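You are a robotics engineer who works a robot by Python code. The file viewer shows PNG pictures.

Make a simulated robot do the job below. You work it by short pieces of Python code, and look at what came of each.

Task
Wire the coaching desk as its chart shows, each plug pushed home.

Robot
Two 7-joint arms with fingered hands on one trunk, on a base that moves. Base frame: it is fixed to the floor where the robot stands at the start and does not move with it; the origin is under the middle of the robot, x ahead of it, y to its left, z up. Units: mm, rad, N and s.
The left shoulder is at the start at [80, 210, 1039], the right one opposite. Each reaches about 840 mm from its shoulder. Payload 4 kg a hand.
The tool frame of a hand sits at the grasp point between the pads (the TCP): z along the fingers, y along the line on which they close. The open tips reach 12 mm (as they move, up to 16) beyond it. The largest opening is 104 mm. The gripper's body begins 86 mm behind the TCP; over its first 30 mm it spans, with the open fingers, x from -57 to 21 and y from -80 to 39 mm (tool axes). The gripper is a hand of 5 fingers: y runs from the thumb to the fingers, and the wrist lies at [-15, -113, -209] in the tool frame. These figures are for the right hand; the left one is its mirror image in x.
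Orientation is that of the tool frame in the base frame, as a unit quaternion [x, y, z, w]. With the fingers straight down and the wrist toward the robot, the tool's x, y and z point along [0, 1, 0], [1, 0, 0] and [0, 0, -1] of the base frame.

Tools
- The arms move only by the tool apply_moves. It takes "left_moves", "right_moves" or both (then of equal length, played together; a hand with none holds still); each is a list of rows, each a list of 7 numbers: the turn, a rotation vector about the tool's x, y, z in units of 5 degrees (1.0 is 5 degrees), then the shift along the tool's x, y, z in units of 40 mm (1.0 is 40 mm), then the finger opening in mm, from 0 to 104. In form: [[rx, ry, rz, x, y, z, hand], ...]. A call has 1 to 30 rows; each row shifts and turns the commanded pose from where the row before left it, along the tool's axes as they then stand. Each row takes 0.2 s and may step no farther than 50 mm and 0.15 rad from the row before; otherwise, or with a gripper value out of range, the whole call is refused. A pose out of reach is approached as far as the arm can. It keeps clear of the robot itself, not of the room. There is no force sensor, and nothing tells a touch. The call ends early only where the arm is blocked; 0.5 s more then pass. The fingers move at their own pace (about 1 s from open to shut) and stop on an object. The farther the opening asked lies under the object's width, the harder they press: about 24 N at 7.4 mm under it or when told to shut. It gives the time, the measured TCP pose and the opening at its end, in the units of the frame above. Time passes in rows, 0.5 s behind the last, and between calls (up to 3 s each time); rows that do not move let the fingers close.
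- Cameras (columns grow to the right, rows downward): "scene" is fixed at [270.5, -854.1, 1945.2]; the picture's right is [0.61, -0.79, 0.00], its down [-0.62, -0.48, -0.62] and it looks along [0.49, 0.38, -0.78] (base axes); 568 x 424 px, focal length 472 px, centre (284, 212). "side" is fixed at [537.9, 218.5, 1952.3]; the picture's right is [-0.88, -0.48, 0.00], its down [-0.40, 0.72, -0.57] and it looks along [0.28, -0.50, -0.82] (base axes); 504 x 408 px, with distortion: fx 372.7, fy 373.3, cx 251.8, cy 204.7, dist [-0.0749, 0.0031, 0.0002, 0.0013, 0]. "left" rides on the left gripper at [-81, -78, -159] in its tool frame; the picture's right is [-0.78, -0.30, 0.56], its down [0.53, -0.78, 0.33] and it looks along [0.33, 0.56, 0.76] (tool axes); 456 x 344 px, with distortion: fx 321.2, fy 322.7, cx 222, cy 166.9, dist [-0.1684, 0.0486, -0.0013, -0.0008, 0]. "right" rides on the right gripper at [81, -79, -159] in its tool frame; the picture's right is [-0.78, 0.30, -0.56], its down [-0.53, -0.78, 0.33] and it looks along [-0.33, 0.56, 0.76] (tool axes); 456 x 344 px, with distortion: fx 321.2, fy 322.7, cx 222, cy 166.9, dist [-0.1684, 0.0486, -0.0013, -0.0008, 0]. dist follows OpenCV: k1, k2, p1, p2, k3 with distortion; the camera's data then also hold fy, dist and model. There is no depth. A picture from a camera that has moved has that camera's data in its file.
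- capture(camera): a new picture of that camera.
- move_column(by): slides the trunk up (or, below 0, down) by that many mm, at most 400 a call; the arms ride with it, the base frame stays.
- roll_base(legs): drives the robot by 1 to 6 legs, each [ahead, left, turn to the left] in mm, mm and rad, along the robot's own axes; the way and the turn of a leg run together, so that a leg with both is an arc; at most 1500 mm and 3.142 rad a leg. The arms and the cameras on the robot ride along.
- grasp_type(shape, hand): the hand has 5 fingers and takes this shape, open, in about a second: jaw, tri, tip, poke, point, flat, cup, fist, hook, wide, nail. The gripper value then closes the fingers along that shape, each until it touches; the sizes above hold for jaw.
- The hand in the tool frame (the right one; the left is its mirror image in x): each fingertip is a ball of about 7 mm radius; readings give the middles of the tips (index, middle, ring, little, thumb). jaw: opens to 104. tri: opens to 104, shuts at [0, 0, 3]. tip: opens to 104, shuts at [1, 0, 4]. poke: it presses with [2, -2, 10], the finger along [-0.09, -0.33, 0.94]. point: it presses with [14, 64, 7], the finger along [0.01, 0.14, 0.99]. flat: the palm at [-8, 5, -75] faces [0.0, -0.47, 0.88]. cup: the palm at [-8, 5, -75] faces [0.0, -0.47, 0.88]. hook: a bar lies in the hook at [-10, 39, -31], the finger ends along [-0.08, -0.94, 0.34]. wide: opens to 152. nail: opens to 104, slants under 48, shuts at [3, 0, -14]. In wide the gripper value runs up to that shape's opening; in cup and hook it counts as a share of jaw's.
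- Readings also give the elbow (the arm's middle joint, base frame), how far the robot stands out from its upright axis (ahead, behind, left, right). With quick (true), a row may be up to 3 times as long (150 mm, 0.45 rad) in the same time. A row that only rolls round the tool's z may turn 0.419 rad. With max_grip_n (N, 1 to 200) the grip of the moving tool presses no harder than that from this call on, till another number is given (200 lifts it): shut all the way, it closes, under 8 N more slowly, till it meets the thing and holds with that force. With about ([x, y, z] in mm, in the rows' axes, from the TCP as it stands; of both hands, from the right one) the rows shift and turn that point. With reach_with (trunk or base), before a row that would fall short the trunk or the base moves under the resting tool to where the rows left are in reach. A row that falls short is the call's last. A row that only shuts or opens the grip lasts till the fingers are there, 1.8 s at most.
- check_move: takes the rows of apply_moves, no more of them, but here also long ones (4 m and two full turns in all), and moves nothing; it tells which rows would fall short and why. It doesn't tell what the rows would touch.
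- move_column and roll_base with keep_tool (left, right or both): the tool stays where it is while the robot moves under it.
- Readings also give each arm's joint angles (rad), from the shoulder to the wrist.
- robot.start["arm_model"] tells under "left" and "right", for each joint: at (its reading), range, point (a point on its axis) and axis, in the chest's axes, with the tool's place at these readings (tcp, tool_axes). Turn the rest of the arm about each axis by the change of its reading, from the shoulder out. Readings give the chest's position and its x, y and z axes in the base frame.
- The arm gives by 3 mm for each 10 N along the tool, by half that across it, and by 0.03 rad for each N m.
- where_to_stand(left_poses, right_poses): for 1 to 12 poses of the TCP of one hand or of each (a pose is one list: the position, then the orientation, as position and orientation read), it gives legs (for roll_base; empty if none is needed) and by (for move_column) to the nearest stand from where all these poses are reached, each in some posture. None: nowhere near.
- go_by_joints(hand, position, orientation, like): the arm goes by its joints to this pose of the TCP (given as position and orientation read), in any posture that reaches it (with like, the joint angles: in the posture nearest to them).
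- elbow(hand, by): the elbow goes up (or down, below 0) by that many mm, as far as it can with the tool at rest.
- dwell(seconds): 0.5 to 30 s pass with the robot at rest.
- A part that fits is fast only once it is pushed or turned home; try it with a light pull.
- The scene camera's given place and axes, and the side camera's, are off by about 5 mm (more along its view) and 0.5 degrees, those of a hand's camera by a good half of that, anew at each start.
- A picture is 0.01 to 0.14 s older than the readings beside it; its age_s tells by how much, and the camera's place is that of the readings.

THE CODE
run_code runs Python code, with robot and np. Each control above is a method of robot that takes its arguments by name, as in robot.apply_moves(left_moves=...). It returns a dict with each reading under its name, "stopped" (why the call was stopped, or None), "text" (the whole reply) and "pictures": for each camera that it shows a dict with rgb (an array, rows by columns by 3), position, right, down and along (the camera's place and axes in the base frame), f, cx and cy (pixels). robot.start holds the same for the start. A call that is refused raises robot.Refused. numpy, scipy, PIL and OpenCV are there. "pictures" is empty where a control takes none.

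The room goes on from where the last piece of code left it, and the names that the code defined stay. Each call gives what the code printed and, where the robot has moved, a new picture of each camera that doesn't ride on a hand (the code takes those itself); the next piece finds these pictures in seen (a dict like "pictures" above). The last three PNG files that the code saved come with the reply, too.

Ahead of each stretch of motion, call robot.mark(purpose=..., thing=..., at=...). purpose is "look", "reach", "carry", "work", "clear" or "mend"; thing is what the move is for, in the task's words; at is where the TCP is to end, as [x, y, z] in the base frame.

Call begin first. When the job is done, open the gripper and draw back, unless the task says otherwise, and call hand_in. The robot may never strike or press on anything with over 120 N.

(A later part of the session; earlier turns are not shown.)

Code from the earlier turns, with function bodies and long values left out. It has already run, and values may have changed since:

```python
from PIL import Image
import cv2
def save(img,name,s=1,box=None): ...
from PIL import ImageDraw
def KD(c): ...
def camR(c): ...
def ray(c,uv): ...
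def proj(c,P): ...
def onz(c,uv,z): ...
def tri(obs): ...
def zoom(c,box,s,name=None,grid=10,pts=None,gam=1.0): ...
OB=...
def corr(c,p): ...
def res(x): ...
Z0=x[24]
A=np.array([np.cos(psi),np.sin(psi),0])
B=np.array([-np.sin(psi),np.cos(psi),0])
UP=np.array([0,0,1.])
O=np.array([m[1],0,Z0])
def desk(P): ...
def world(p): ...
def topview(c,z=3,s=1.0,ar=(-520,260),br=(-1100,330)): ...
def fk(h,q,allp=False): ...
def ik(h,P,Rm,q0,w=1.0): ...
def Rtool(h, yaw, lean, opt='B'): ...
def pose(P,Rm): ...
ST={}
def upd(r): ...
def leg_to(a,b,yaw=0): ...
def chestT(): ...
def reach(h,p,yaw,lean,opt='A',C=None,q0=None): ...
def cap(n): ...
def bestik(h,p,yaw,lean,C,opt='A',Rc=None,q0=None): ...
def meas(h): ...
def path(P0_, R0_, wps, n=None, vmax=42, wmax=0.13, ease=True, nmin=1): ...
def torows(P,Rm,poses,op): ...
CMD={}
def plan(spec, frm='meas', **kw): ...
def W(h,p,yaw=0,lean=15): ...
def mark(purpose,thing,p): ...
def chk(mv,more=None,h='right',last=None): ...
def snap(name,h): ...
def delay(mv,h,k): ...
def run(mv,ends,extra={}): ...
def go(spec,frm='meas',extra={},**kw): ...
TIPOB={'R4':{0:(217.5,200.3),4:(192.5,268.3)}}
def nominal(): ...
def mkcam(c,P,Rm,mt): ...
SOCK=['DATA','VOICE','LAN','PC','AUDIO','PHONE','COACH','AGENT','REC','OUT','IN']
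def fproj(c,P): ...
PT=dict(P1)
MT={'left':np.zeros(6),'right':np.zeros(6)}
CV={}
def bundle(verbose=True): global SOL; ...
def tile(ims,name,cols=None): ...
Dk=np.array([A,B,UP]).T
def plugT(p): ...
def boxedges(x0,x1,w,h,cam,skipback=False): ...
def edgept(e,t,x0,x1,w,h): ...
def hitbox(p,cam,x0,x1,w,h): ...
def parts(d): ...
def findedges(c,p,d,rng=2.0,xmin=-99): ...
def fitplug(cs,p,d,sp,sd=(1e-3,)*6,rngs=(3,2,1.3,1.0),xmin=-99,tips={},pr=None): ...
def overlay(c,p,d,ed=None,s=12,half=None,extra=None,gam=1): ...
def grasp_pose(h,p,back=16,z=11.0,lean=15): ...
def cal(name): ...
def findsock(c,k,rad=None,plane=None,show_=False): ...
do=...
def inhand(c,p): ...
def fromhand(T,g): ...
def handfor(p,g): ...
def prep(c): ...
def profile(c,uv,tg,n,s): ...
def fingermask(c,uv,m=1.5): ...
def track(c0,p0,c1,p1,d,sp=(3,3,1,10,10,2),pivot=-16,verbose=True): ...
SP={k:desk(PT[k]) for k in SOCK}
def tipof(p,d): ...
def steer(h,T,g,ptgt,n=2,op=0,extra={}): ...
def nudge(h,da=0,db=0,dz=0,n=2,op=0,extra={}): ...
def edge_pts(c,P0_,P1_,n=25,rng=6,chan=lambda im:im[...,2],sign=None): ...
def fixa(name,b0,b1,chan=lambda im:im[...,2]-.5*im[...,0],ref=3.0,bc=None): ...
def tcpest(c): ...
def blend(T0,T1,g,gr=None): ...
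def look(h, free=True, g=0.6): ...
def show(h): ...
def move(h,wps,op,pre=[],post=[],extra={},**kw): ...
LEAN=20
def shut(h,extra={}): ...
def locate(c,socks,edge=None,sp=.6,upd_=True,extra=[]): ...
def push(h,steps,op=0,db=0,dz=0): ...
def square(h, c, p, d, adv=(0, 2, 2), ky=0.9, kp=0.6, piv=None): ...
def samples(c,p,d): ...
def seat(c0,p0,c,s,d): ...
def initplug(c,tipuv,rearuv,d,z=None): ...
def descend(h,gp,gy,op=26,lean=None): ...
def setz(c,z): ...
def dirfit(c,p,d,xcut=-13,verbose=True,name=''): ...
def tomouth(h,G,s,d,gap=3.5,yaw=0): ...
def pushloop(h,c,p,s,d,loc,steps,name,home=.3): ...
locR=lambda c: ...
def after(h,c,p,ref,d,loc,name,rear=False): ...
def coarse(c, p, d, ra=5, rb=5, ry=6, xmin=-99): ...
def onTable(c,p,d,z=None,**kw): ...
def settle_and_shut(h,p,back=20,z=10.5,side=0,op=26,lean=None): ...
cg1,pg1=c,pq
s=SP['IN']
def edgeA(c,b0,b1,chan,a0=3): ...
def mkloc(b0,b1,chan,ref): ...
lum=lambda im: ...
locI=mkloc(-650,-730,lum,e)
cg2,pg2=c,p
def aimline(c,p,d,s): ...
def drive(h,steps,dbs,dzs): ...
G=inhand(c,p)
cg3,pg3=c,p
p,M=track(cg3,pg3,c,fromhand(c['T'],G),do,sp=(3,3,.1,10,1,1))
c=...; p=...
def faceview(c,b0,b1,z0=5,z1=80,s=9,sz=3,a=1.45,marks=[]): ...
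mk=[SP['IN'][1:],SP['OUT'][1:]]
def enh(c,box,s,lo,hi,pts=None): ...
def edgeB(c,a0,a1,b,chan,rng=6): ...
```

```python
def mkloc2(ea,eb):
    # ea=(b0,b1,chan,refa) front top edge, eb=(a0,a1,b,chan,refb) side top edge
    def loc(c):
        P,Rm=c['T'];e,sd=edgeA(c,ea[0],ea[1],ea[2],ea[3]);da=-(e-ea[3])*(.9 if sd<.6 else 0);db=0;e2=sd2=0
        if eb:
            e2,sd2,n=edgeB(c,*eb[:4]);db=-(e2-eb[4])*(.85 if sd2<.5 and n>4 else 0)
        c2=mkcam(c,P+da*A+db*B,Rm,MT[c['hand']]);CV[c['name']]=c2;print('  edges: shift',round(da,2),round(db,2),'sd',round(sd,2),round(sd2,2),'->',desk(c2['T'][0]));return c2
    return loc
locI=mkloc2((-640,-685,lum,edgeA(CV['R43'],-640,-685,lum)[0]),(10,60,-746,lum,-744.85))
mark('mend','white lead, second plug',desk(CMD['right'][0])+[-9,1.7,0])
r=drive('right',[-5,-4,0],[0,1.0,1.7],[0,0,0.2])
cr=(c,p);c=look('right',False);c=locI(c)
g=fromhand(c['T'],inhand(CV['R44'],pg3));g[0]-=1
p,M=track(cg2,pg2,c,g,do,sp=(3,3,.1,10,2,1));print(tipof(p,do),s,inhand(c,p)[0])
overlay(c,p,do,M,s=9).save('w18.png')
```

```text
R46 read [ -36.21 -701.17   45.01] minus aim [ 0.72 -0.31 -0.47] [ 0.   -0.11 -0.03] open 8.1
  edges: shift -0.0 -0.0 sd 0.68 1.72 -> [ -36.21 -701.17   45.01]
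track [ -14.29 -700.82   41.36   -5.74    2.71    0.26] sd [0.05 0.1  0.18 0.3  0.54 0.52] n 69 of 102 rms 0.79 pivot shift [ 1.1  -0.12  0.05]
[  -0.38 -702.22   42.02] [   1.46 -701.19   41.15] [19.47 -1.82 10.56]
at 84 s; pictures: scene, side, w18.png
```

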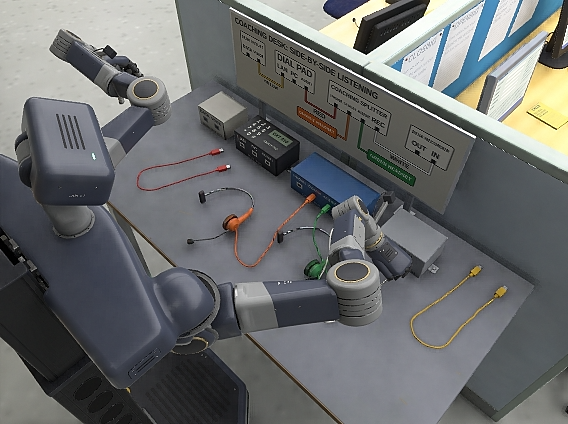

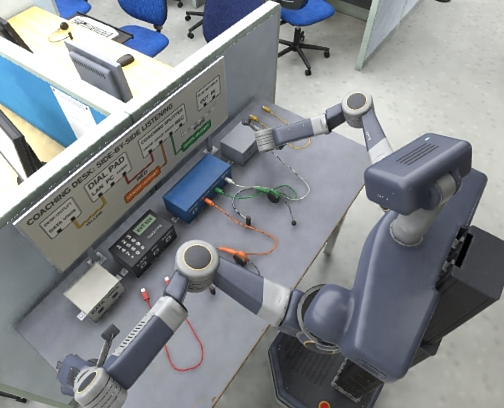

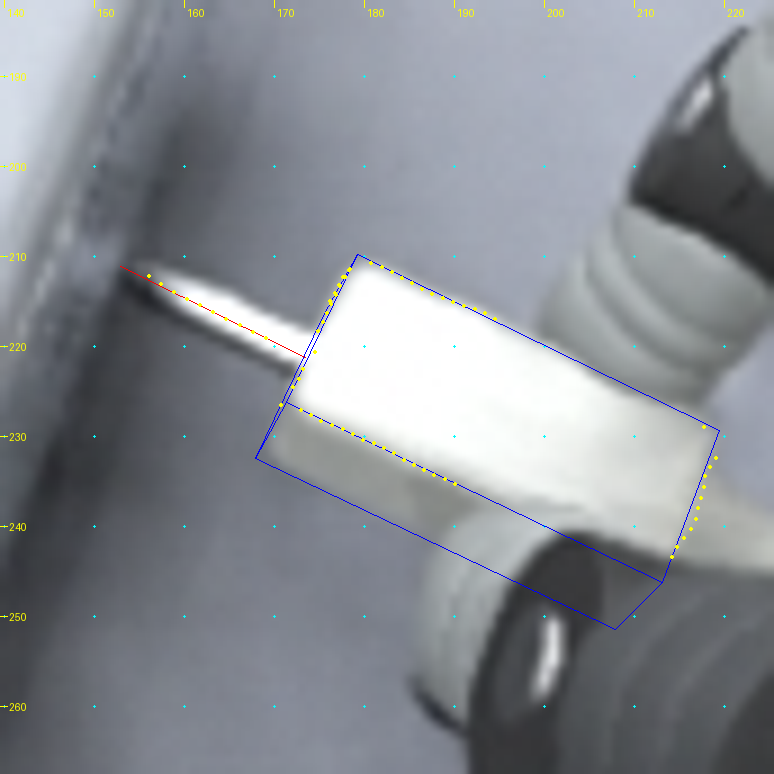

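```python
def rob(v):
    v=np.array(v);k=np.argmax([(np.abs(v-x)<.35).sum() for x in v]);m=np.abs(v-v[k])<.45
    return v[m].mean(),(v[m].std() if m.mean()>=.5 else 9)
def edgeA(c,b0,b1,chan,a0=3):
    E=edge_pts(c,world((a0,b0,81)),world((a0,b1,81)),n=16,rng=6,chan=chan)
    return rob([desk(onz(c,e[1],Z0+81))[0] for e in E]) if len(E)>3 else (a0,9)
def edgeB(c,a0,a1,b,chan,rng=7):
    E=edge_pts(c,world((a0,b,81)),world((a1,b,81)),n=16,rng=rng,chan=chan)
    return (*rob([desk(onz(c,e[1],Z0+81))[1] for e in E]),len(E)) if len(E)>3 else (b,9,0)
E=edge_pts(c,world((10,-745,81)),world((60,-745,81)),n=16,rng=7,chan=lum);print(np.array([desk(onz(c,e[1],Z0+81))[1] for e in E]))
E2=edge_pts(c,world((2.3,-640,81)),world((2.3,-740,81)),n=22,rng=6,chan=lum);print(np.array([desk(onz(c,e[1],Z0+81))[0] for e in E2]))
E3=edge_pts(CV['R43'],world((2.3,-640,81)),world((2.3,-740,81)),n=22,rng=6,chan=lum);print(np.array([desk(onz(CV['R43'],e[1],Z0+81))[0] for e in E3]))
zoom(c,(40,60,240,300),5,'w19.png',pts=[e[1] for e in E+E2]+list(fproj(c,PT['IN'])))
```

```text
[-750.16 -742.91 -742.91 -743.06 -742.99 -742.83 -742.91 -743.06 -742.83 -742.91 -742.99 -742.91 -742.91 -742.98 -743.06 -743.06]
[2.46 0.8  2.6  2.56 2.56 2.57 2.53 2.53 2.53 2.49 2.54 2.55 2.6  2.6  2.56 2.56 2.67 2.57 2.68 2.69 1.34 4.32]
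[2.17 2.26 2.3  2.3  2.3  2.39 2.25 2.25 2.25 2.15 2.3  2.2  2.2  2.3  2.3  2.14 2.19 2.13 2.13 2.19 2.07 0.06]
at 84 s; pictures: w19.png
```

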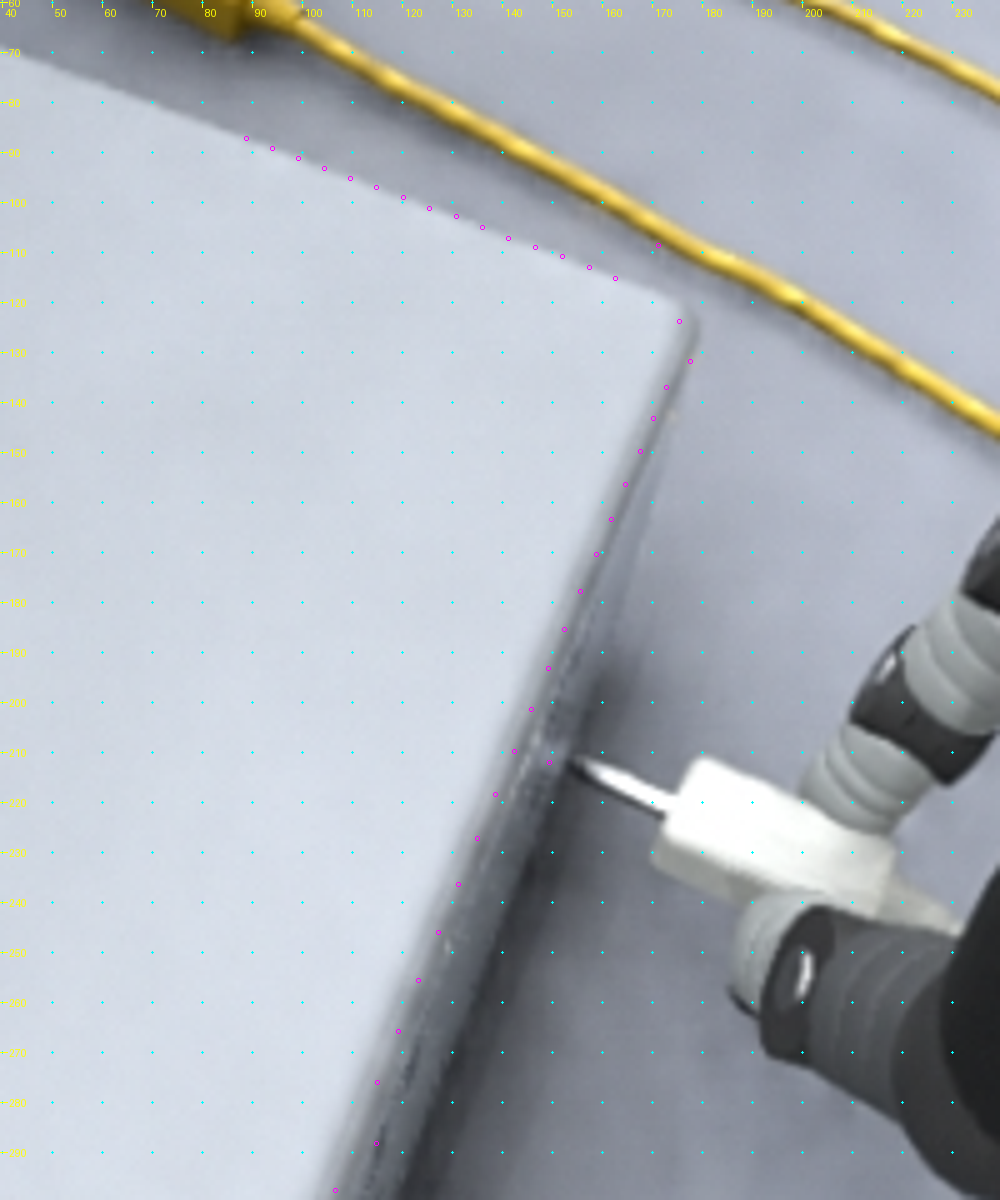

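```python
locI=mkloc2((-640,-725,lum,2.24),(15,60,-745,lum,-744.85))
c=locI(c);p,M=track(cg2,pg2,c,p+[-.3,-1.6,0,0,0,0],do,sp=(3,3,.1,10,1,1));print(tipof(p,do))
G=inhand(c,p);cg3,pg3=c,p
yw=-1.5;tgt=handfor([s[0]-14-2.5,s[1]-14*np.sin(np.radians(yw)),s[2]+.1,yw,p[4]*.5,p[5]],G);print((tgt[0]-c['T'][0])@Dk)
mark('mend','white lead, second plug',desk(tgt[0]))
CMD['right']=c['T']
r=run({'right_moves':torows(*CMD['right'],[blend(CMD['right'],tgt,.6),tgt],0)},{'right':tgt})
c=look('right',g=.3);c=locI(c)
p,M=track(cg2,pg2,c,fromhand(c['T'],G),do,sp=(3,3,.1,10,1,1));print(tipof(p,do),s,inhand(c,p)[0])
overlay(c,p,do,M,s=9).save('w20.png')
```

```text
edges: shift -0.31 -1.62 sd 0.06 0.08 -> [ -36.52 -702.79   45.01]
track [ -14.59 -702.39   41.45   -5.73    2.84    0.36] sd [0.05 0.09 0.17 0.29 0.49 0.52] n 69 of 102 rms 0.78 pivot shift [0.   0.03 0.05]
[  -0.68 -703.79   42.14]
[-0.27 -0.05  0.34]
R47 read [ -38.92 -701.2    46.12] minus aim [-2.13  1.64  0.77] [ 0.14  0.32 -0.27] open 8.7
  edges: shift 0.19 0.39 sd 0.07 0.12 -> [ -37.24 -701.96   45.58]
track [ -15.55 -699.91   41.49   -1.6     1.32    0.35] sd [0.04 0.09 0.17 0.28 0.49 0.51] n 70 of 102 rms 0.69 pivot shift [-0.05  0.06  0.05]
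[  -1.55 -700.31   41.81] [   1.46 -701.19   41.15] [19.48 -1.93 10.39]
at 85 s; pictures: scene, side, w20.png
```

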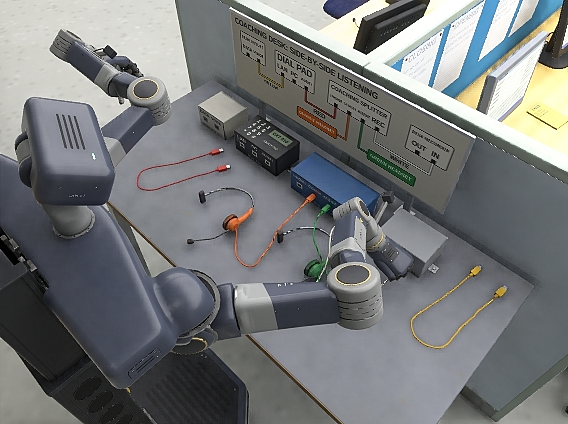

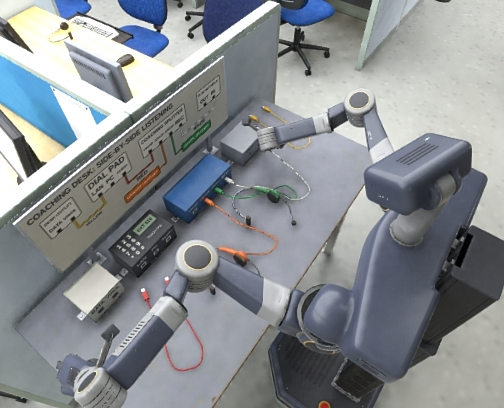

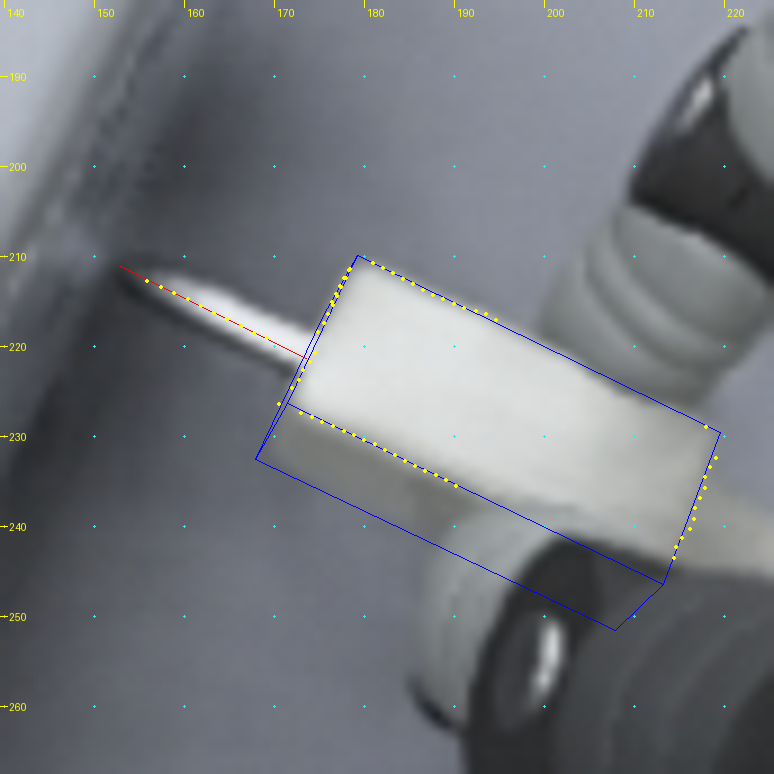

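```python
G=inhand(c,p);cg3,pg3=c,p;CMD['right']=c['T']
mark('work','white lead into IN',desk(CMD['right'][0])+[18,0,0])
r=drive('right',[2.5,2.5,3],[-.4,-.4,-.4],[-.4,-.5,-.5])
c=look('right',False);c=locI(c)
p,M=track(cg3,pg3,c,fromhand(c['T'],G),do,sp=(3,3,.1,10,1,1));print(tipof(p,do),s);overlay(c,p,do,M,s=8).save('w21.png')
```

```text
R48 read [ -31.03 -701.76   45.57] minus aim [-1.8   0.6   0.49] [ 0.08  0.18 -0.12] open 8.8
  edges: shift 0.35 -0.76 sd 0.05 0.09 -> [ -30.68 -702.52   45.57]
track [  -9.45 -700.37   41.71   -1.23    2.16    0.34] sd [0.04 0.07 0.16 0.26 0.44 0.31] n 93 of 106 rms 0.65 pivot shift [-0.44  0.01  0.01]
[   4.54 -700.67   42.24] [   1.46 -701.19   41.15]
at 86 s; pictures: scene, side, w21.png
```

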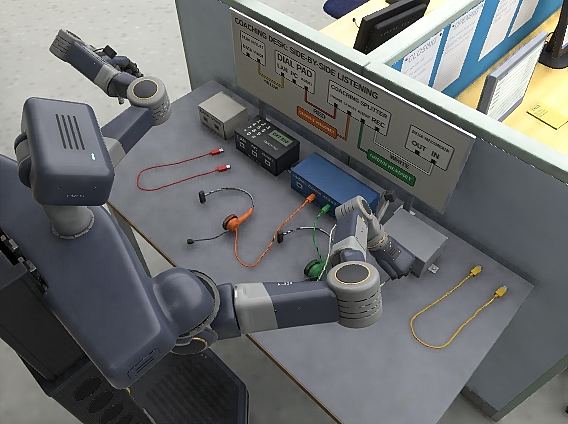

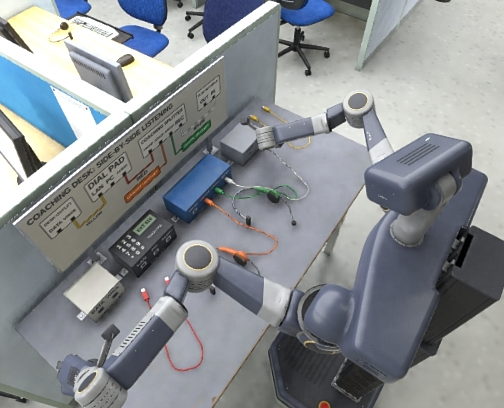

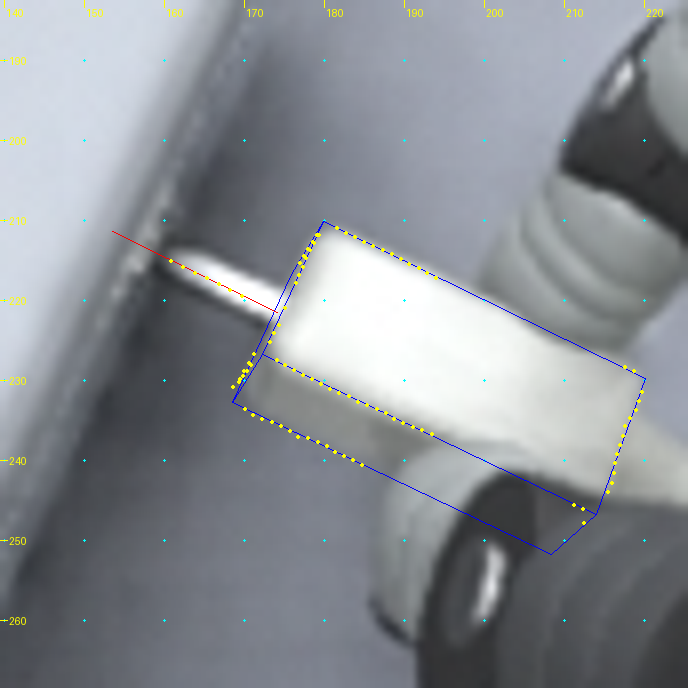

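```python
ref=(c,p)
r=drive('right',[4,4,4,3,3],[.2,.6,1.1,1.6,1.9],[0,-.2,-.5,-.8,-.9])
c,p=after('right',c,[-3.5,*p[1:3],0,0,0],ref,do,locI,'w22.png')
```

```text
R49 read [ -17.7  -702.08   45.26] minus aim [-6.46 -1.62  1.08] [ 0.04  0.6  -0.54] open 6.4
  edges: shift 0.73 -0.95 sd 0.1 0.08 -> [ -16.96 -703.03   45.26]
   plug [   1.77 -701.23   41.68   -0.29   -0.11    1.  ] lag 5.7 in hand [16.9  -1.86  8.83] [  1.2   9.2   4.5  -1.  -11.9   1.3]
at 88 s; pictures: scene, side, w22.png
```

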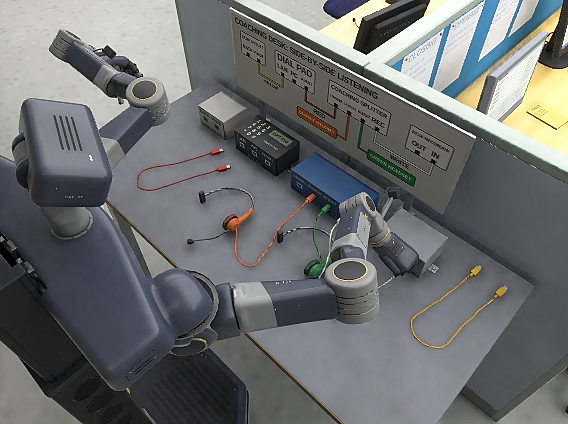

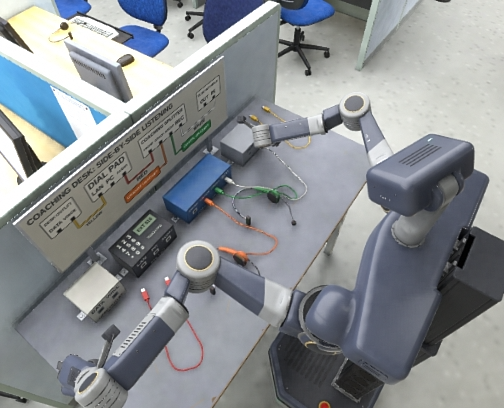

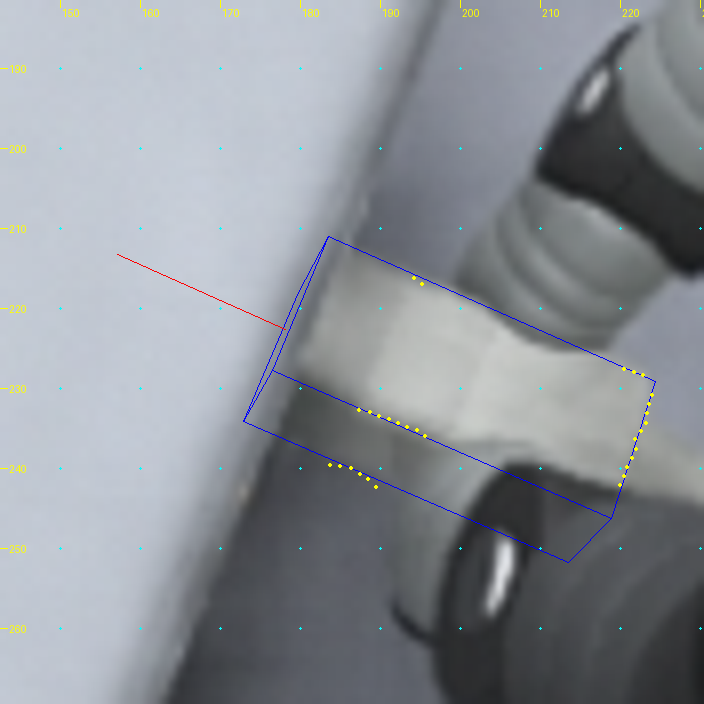

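```python
def seatpull(h,lag,db=-1.5,dz=.7):
    k=lag+3
    return drive(h,[2,-2-k/3,-k/3,-k/3],[0,db*.5,db,db],[0,dz*.5,dz,dz])
mark('work','white lead in IN, seat and light pull',desk(meas('right')[0])+[-3,0,0])
r=seatpull('right',5.7)
c,p=after('right',c,[-1,*p[1:3],0,0,0],ref,do,locI,'w23.png',rear=True)
# red plugs
CS={'S':CV['S'],'D':CV['D']}
cs=[CV['L2'],CV['L3'],CV['L0']]
DR=[27,15.5,13,12,11.5,7]
i1=initplug(CV['L3'],(270.7,224.5),(265.3,250),DR,z=11);i2=initplug(CV['L3'],(322,234),(316.5,261),DR,z=11);print(i1,i2)
out=[];ims=[]
for i in(i1,i2):
    p0=coarse(CV['L3'],[*i[:2],8,i[3],0,0],DR)
    q,d,sdv,ed=fitplug(cs,p0,DR,[3,3,2,5,.3,.3],[2,2,2,2,2,2],rngs=(2,1.5,1.2,1));print(q,d,sdv);out.append((q,d));ims+=[overlay(c_,q,d,e,s=10) for c_,e in zip(cs,ed)]
tile(ims,'r0.png',3)
print('leg feet',desk(onz(CV['D'],(327.5,253),0)),desk(onz(CV['S'],(151,290),0)),desk(onz(CV['L0'],(291,263),0)),desk(onz(CV['R0'],(183,265),0)))
```

```text
R50 read [ -20.79 -702.08   45.75] minus aim [-0.86 -0.12  0.87] [-0.03  0.2  -0.15] open 6.3
  edges: shift 1.53 0.14 sd 0.11 0.1 -> [ -19.26 -701.94   45.75]
   plug [   2.   -700.06   41.63    2.44   -0.17    0.82] lag -0.7 in hand [19.1  -1.83 10.23] [  1.2   9.2   4.5   1.8 -12.8   1.9]
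[np.float64(-46.71845222899745), np.float64(-5.0036123062800755), 11, np.float64(-22.601276619334694), 0, 0] [np.float64(-81.01660266345993), np.float64(-77.29397820968379), 11, np.float64(-24.578495898419998), 0, 0]
[-46.26  -4.05   7.15 -22.57   0.05   0.09] [26.69 15.52  9.71 11.78 12.12  1.95] [0.21 0.18 0.36 0.46 0.29 0.3  0.26 0.19 0.37 0.28 0.29 0.6 ]
[-80.53 -76.66   6.74 -23.71   0.07   0.13] [26.34 15.34  9.74 11.92 11.33  2.12] [0.16 0.12 0.33 0.36 0.29 0.29 0.21 0.16 0.46 0.24 0.24 0.69]
leg feet [-354.02 -932.23 -850.45] [-354.63  261.38 -850.45] [-357.01  268.79 -850.45] [-351.62 -935.39 -850.45]
at 89 s; pictures: scene, side, w23.png, r0.png
```

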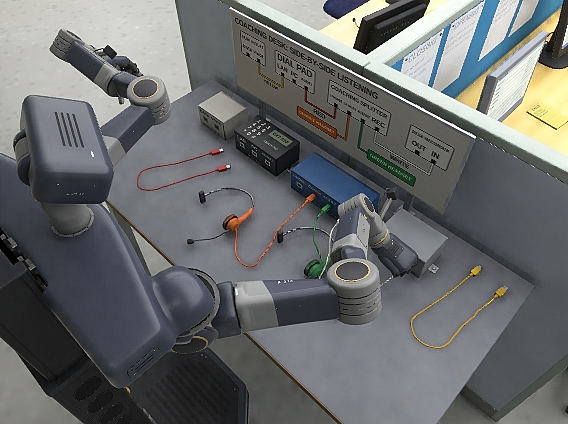

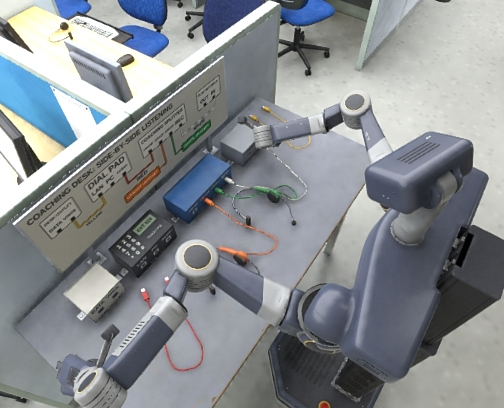

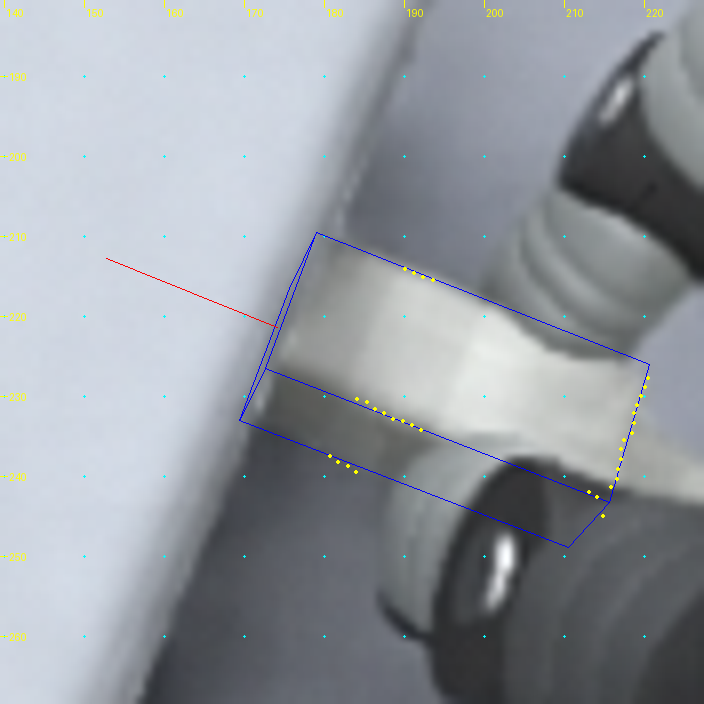

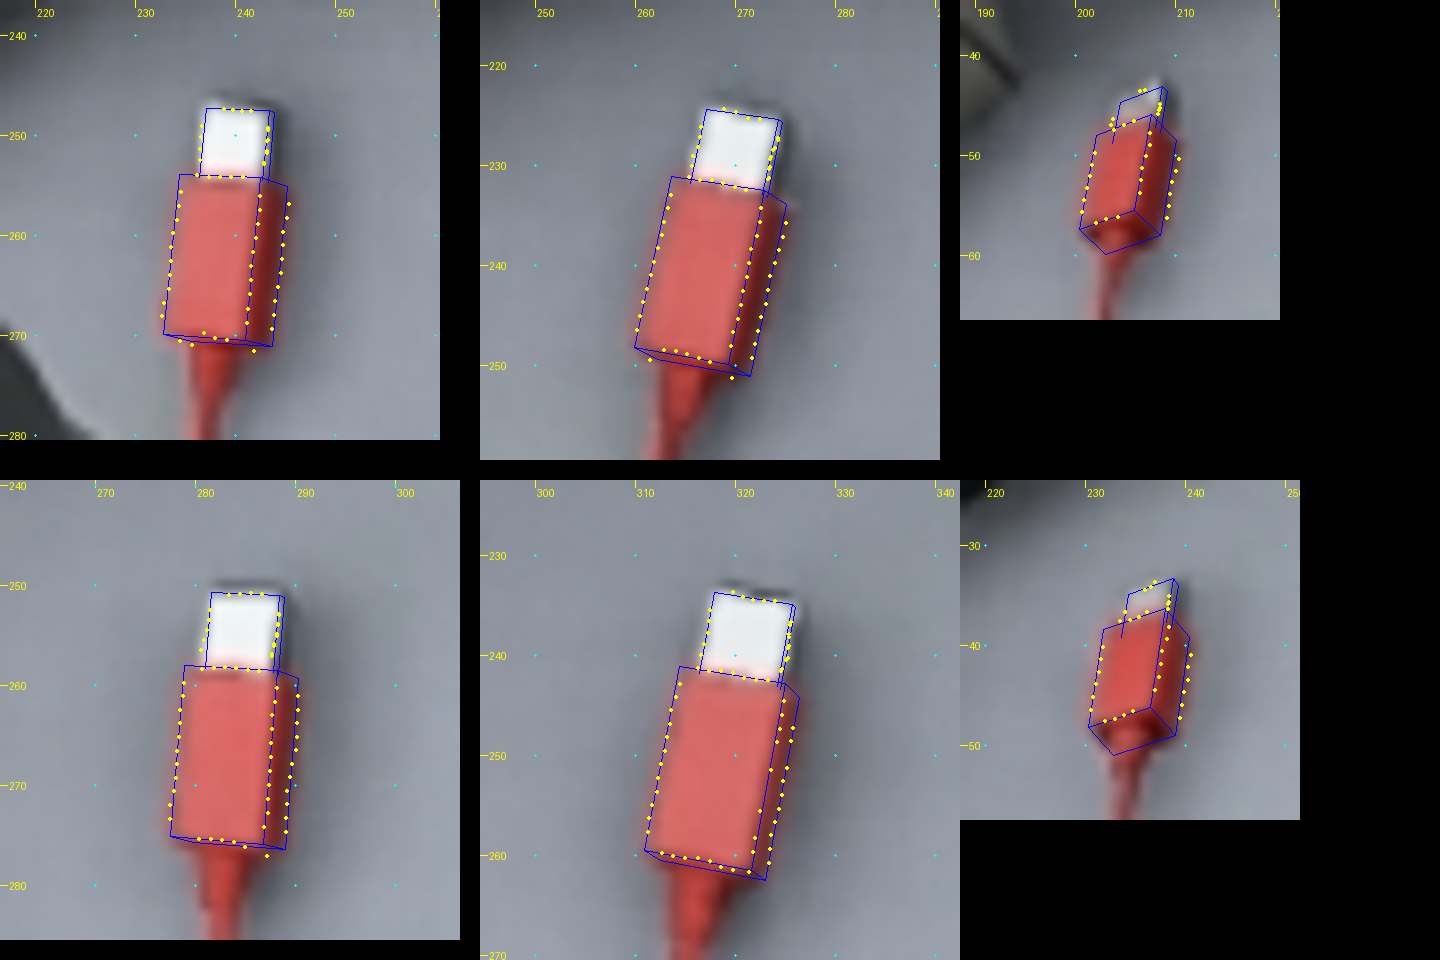

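```python
pr1,pr2=out[0][0],out[1][0];DR=np.array([26.8,15.5,9.8,11.9,11.8,4.0])
P,Rm=CMD['right']
w=[(P+UP*24-A*5,Rm),W('right',(-80,-735,100),6,LEAN)]
mark('clear','white lead',desk(w[-1][0]))
r=run({'right_moves':[[0]*6+[26]]+torows(P,Rm,path(P,Rm,w,vmax=30),26)},{'right':w[-1]})
c=look('right',g=.3);c=locate(c,['OUT'],upd_=False);cR=c
q,_,_,ed=fitplug([c],[1,*SP['IN'][1:],0,0,0],do,[2,2,.05,3,.05,.05],rngs=(2,1.3,1));print(q)
tile([overlay(c,q,do,s=10),zoom(c,(0,0,330,344),3,grid=20)],'w24.png')
r=upd(robot.grasp_type(shape='tip',hand='left'));print(ST['left_fingertips'])
CMD['left']=meas('left')
gp,gy=grasp_pose('left',pr2,back=20,z=10.5,lean=LEAN)
wl=[W('left',(-150,40,140),-42,18),W('left',(gp[0]-12,gp[1]+6,70),gy,LEAN)]
wr=[W('right',(-130,-800,150),35,LEAN)]
mv=plan({'left':(wl,30),'right':(wr,26)},frm='cmd',vmax=36)
chk(mv,[W('left',gp,gy,LEAN),W('left',(-90,-150,110),-15,LEAN),W('left',(-60,-315,60),0,LEAN),W('left',(-8,-315,45),0,LEAN),W('left',(-8,-315,45),5,LEAN)],'left',wl[-1])
```

```text
R51 read [ -79.66 -734.73  100.71] minus aim [0.34 0.27 0.71] [0.02 0.09 0.17] open 23.6
  locate [0.4  0.03 0.12] [ 0.   -0.01 -0.01] n 1 0 res [-0.06 -0.03] -> [ -79.5  -734.89  100.33]
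[   0.86 -700.83   41.15    0.07   -0.      0.02]
[[0.4, 55.8, 3.2], [9.4, -2.7, -43.6], [25.3, -7.2, -50.0], [35.7, -9.2, -56.2], [-0.1, -59.2, 2.1]]
every row is in reach
at 93 s; pictures: scene, side, w24.png
```

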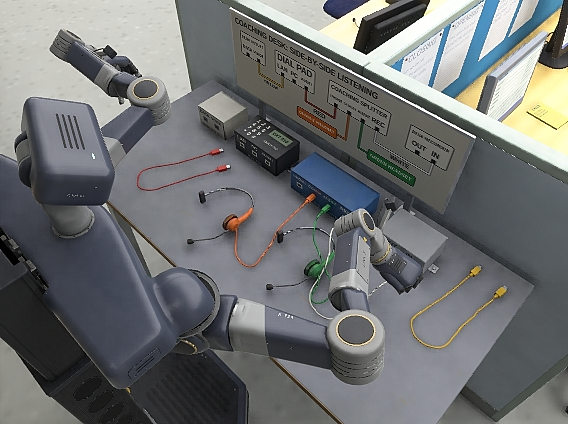

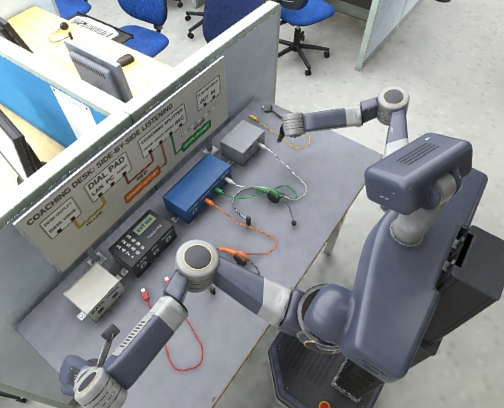

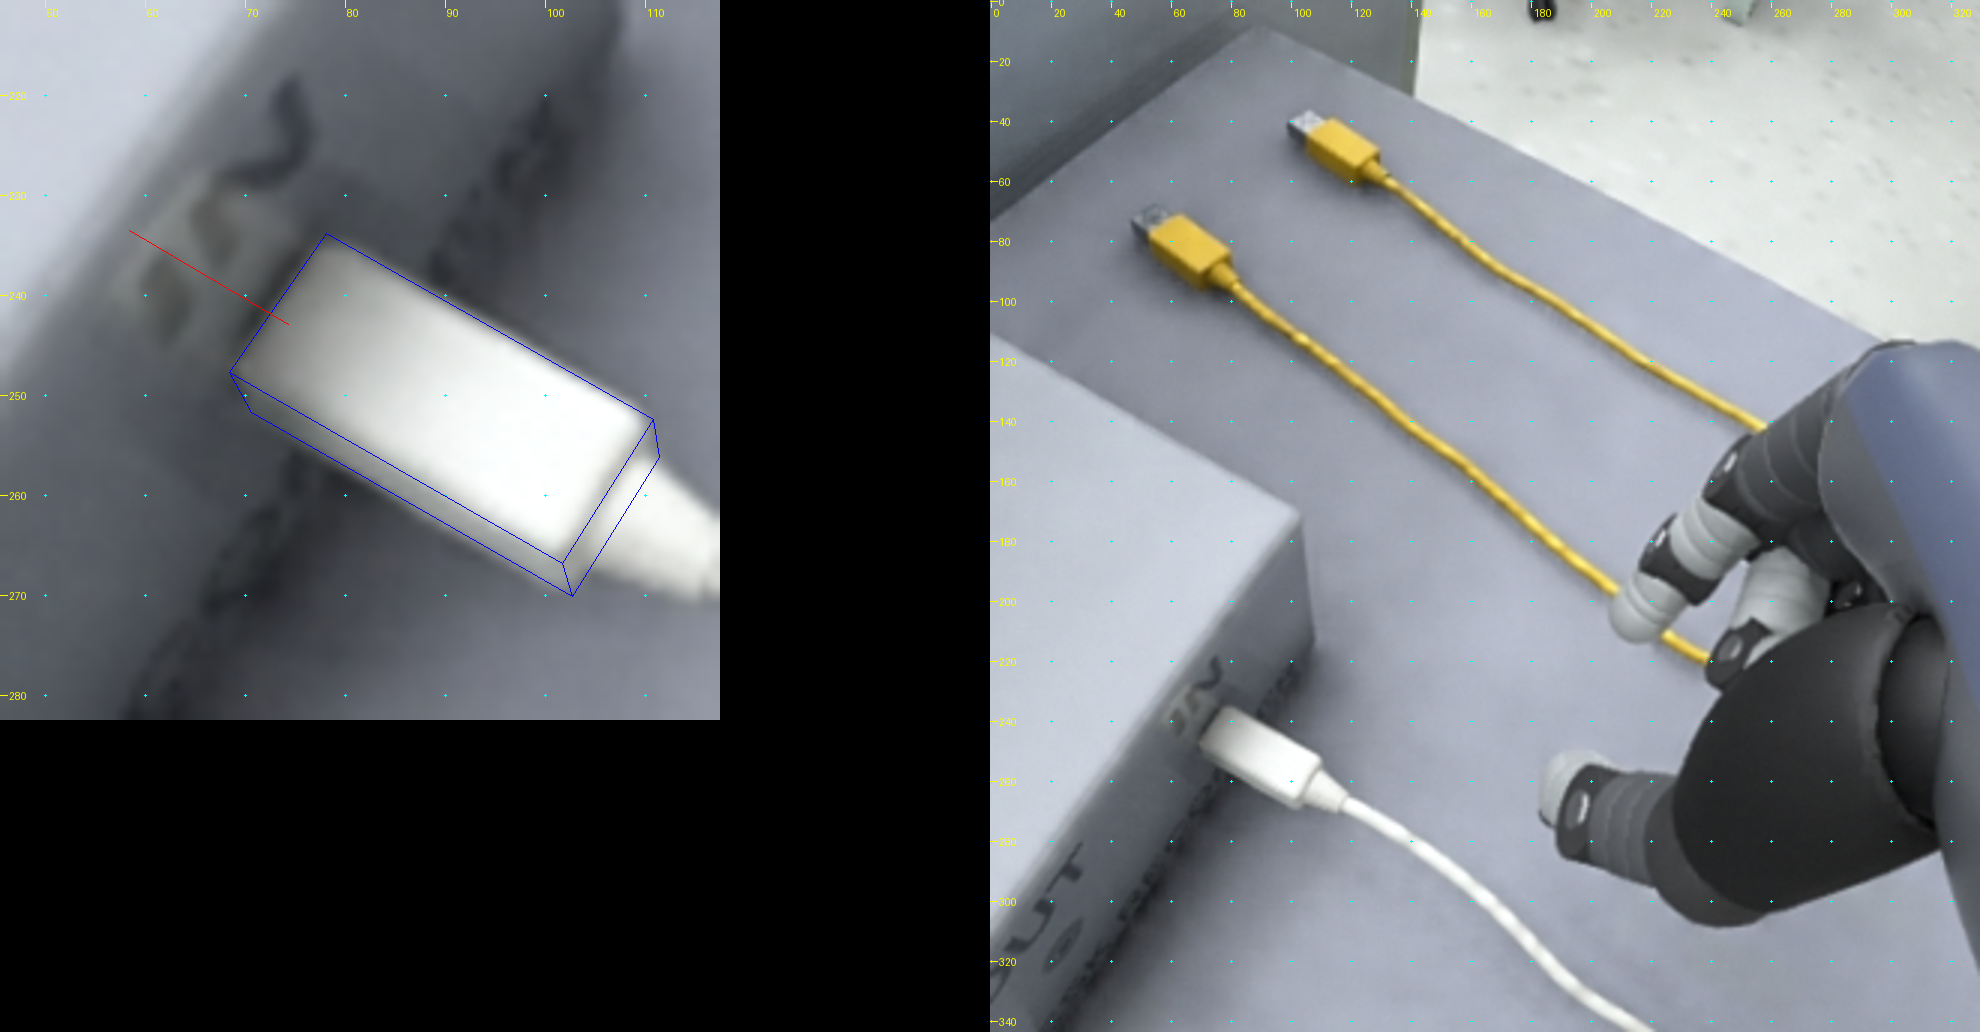

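```python
ps=path(*CMD['left'],wl,vmax=36);mv={'left_moves':torows(*CMD['left'],ps,30)}
t=robot.check_move(left_moves=mv['left_moves']+torows(*wl[-1],[W('left',gp,gy,LEAN),W('left',(-90,-150,110),-15,LEAN),W('left',(-60,-315,60),0,LEAN),W('left',(-8,-315,45),5,LEAN)],30))['text'];print(t.split('\n')[0])
if t.startswith('every'):
    mark('reach','red lead, first plug',desk(wl[-1][0]))
    r=run(mv,{'left':wl[-1]})
    c=look('left',g=.6);cl0=c;print(c['tips'],ST['left_joint angles'])
    zoom(c,(100,0,456,344),3,'r1.png',grid=20,pts=fproj(c,np.array([PT[k] for k in('DATA','VOICE','LAN','PC','AUDIO')]+list(c['T'][0]+c['tips'][[0,4]]@c['T'][1].T))))
    tile([overlay(c,pr2,DR,s=10),overlay(c,pr1,DR,s=10)],'r2.png')
```

```text
every row is in reach
L20 read [-113.48  -59.71   69.72] minus aim [-1.54  2.42 -0.28] [ 0.2  -0.16 -0.2 ] open 28.9
[[ -0.5  21.6   4.1]
 [  9.5  -4.2 -46.9]
 [ 25.3  -6.5 -55.5]
 [ 36.3  -8.6 -61.9]
 [  0.  -22.8   2.7]] [-0.942, 1.457, 1.688, 1.873, -1.222, -0.789, 0.239]
at 96 s; pictures: scene, side, r1.png, r2.png
```

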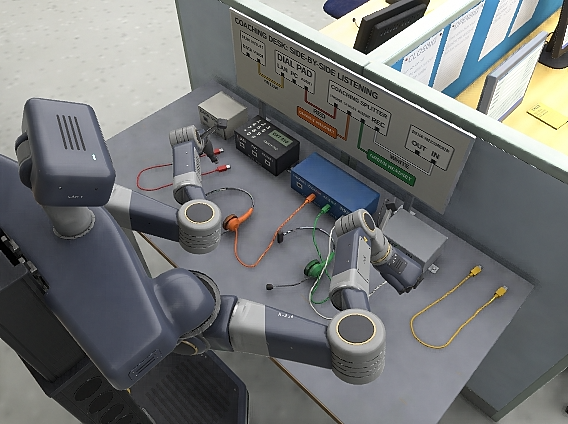

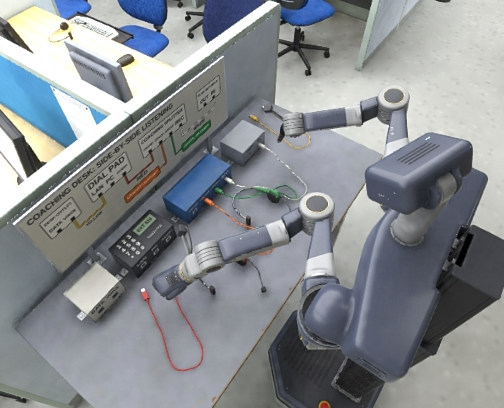

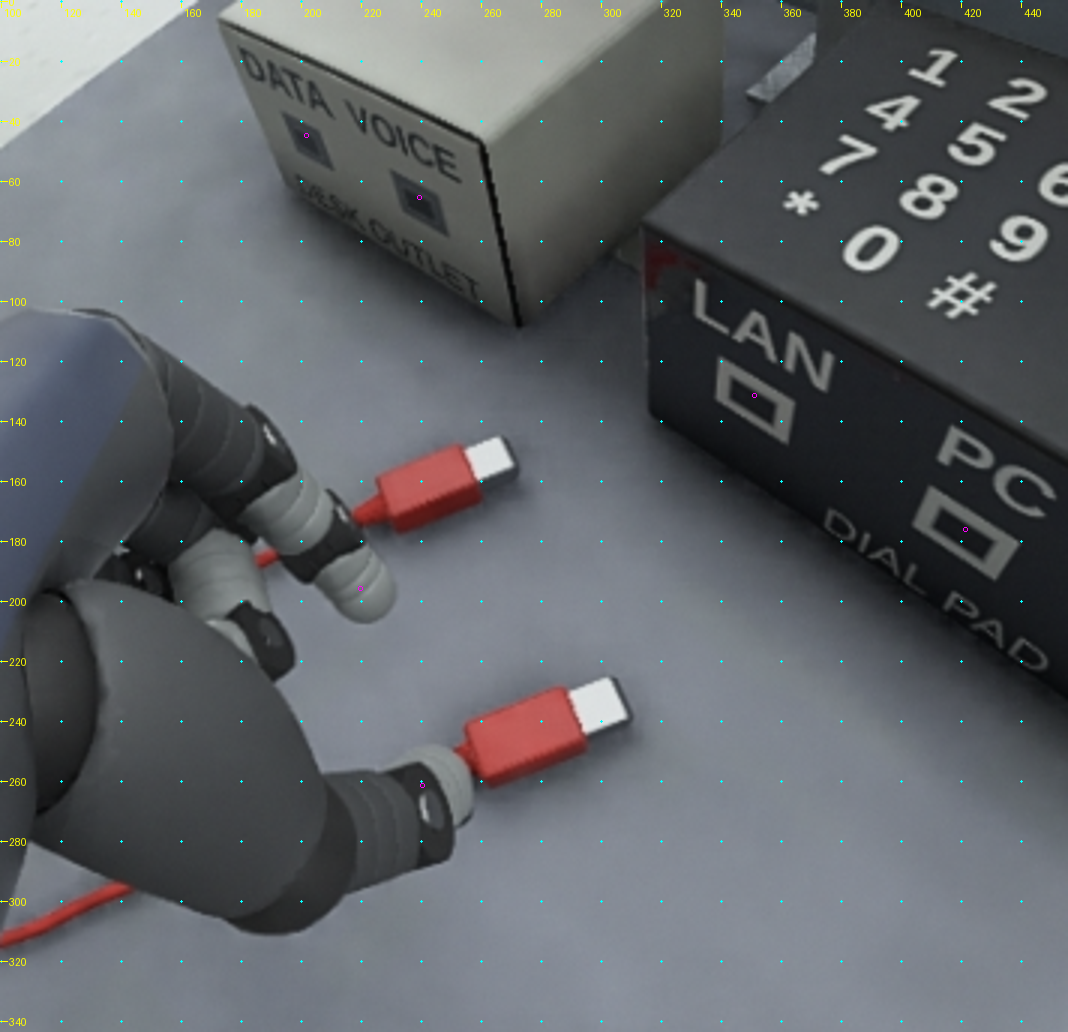

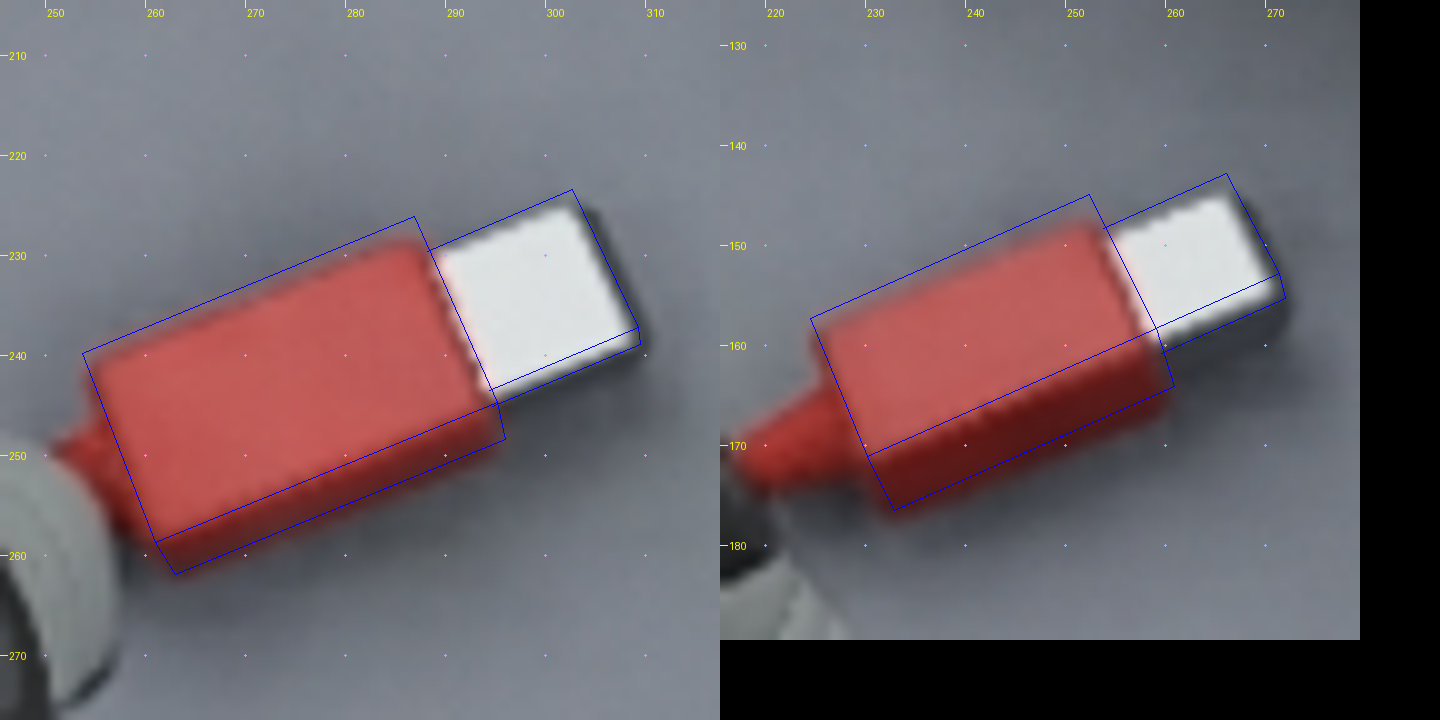

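```python
OB['L20']={k:tuple(findsock(c,k)[0]) for k in('DATA','VOICE','LAN','PC')};OB['L20'].update(zero=(389.8,82.2),star=(366.5,67.2))
TIPOB['L20']={0:(221.3,197.3),4:(243.5,260.5)}
for v,ks in (('R43',('IN','OUT')),('R22',('AGENT','REC')),('R29',('IN',))):
    OB[v]={k:tuple(findsock(CV[v],k)[0]) for k in ks}
MT0={k:v.copy() for k,v in MT.items()};SP0=dict(SP);PT0=dict(PT);CV0=dict(CV)
bundle()
```

```text
rms 0.4613919602434135 z0,h,zs,a0 [854.02  75.82 891.76   0.68] [1.26 0.85 1.   0.49] psi -6.31996159893303
mounts [[ 2.11  1.48  2.62 -0.01  0.07 -0.21]
 [-1.64  2.05 -5.32 -0.39 -0.16  0.19]] [[0.75 0.58 0.89 0.09 0.09 0.07]
 [0.59 0.53 0.94 0.08 0.1  0.06]]
L0 [-0.02  0.08  0.    0.01  0.01  0.04] rms 0.24 oBFR [-0.05  0.5 ]
R0 [ 0.01  0.02 -0.01  0.    0.01  0.01] rms 0.33 rTFR [ 0.   -1.02]
R1 [ 0.26 -0.    0.2   0.   -0.09  0.02] rms 0.19 grntip [ 0.5  -0.33]
R2 [-0.66 -0.14 -0.3   0.01  0.08 -0.06] rms 0.18 rBFR [ 0.23 -0.4 ]
R3 [ 0.2   0.65 -0.11  0.05 -0.01  0.07] rms 0.15 grntip [-0.18 -0.41]
R4 [ 0.06  0.15  0.01  0.01 -0.    0.  ] rms 0.12 grntip [0.02 0.33]
L1 [ 0.09 -0.18 -0.11 -0.04 -0.01 -0.02] rms 0.24 sTBL [-0.03  0.58]
L2 [ 0.21 -0.06 -0.36 -0.   -0.    0.01] rms 0.19 sTFL [-0.5   0.04]
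L3 [-0.21  0.29 -0.1  -0.    0.02  0.01] rms 0.22 DATA [0.6  0.15]
L4 [-0.18  0.24 -0.3   0.06  0.06 -0.  ] rms 0.23 oTBR [0.09 0.47]
R5 [-0.03  0.08 -0.01 -0.    0.    0.  ] rms 0.05 orgtip [ 0.09 -0.04]
R6 [-0.   -0.03 -0.01  0.    0.   -0.  ] rms 0.02 COACH [ 0.02 -0.03]
R7 [-0.24 -0.94  0.55 -0.04 -0.   -0.04] rms 0.12 grntip [0.23 0.06]
L20 [ 0.52 -0.35  0.82  0.02 -0.06 -0.  ] rms 0.08 DATA [-0.14 -0.08]
R43 [ 0.4   0.15 -0.04  0.    0.    0.  ] rms 0.06 IN [-0.08  0.06]
R22 [-0.09  0.37 -0.11 -0.    0.    0.01] rms 0.09 AGENT [-0.02  0.16]
R29 [-0.33 -0.56  0.11 -0.01 -0.   -0.04] rms 0.11 IN [ 0.07 -0.14]
AGENT [   1.17 -430.92   41.31]
AUDIO [   0.88 -179.96   41.31]
COACH [   1.11 -372.83   41.32]
DATA [  0.6  117.38  41.33]
IN [   1.46 -700.73   41.31]
LAN [  0.7  -63.84  41.3 ]
OUT [   1.41 -642.65   41.31]
PC [   0.81 -121.77   41.31]
PHONE [   1.02 -314.85   41.31]
REC [   1.22 -488.9    41.3 ]
VOICE [ 0.63 59.28 41.31]
dTFL [  2.82 -27.86  79.44]
dTFR [   3.17 -216.25   79.38]
grntip [ -26.82 -640.97    7.44]
oTFL [  2.31 151.87  79.36]
oTFR [ 2.28 23.53 79.41]
orgtip [ -64.17 -357.71    6.5 ]
rTFL [   3.71 -597.67   79.31]
rTFR [   3.85 -745.36   79.37]
sTFL [   2.93 -278.27   79.42]
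sTFR [   4.07 -525.67   79.43]
wh1tip [ -88.23 -693.37    7.02]
wh2tip [-108.49 -766.97    6.76]
at 96 s; pictures: none, as the robot has not moved
```

```python
SP={k:desk(PT[k]) for k in SOCK}
CV['L20']['name']='L20';CMD['left']=blend(CMD['left'],CV['L20']['T'],.7)
cs=[CV['L20'],CV['L2'],CV['L3']];out=[];ims=[]
for i in(pr1,pr2):
    p0=coarse(cs[0],[*i[:2],6.5,i[3],0,0],[26.8,15.5,10,11.9,11.8,7],ra=2,rb=2,ry=2)
    q,d,sdv,ed=fitplug(cs,p0,[26.8,15.5,10,11.9,11.8,7],[3,3,2,5,.1,.1],[2,2,2,2,2,.5],rngs=(1.5,1.2,1));print(q,d,sdv);out.append((q,d));ims+=[overlay(cs[0],q,d,ed[0],s=12)]
tile(ims,'r3.png')
tile([faceview(CV['L20'],-40,-150,20,62,s=9,sz=9,a=.75,marks=[]),faceview(CV['L3'],-105,-215,20,62,s=9,sz=9,a=.8),faceview(CV['R5'],-290,-400,20,62,s=9,sz=9,a=1.1),faceview(CV['L4'],140,30,20,62,s=9,sz=9,a=.6)],'r4.png',1)
```

```text
[-47.83  -4.48   8.4  -25.11  -0.02   0.  ] [26.98 14.98 10.84 11.38 11.95  7.21] [0.15 0.23 0.42 0.24 0.1  0.1  0.14 0.11 0.17 0.13 0.17 0.28]
[-81.59 -76.45   7.58 -25.17  -0.01   0.  ] [26.33 15.19 10.77 11.48 11.7   6.96] [0.15 0.18 0.67 0.16 0.1  0.1  0.13 0.09 0.26 0.11 0.11 0.31]
at 96 s; pictures: r3.png, r4.png
```

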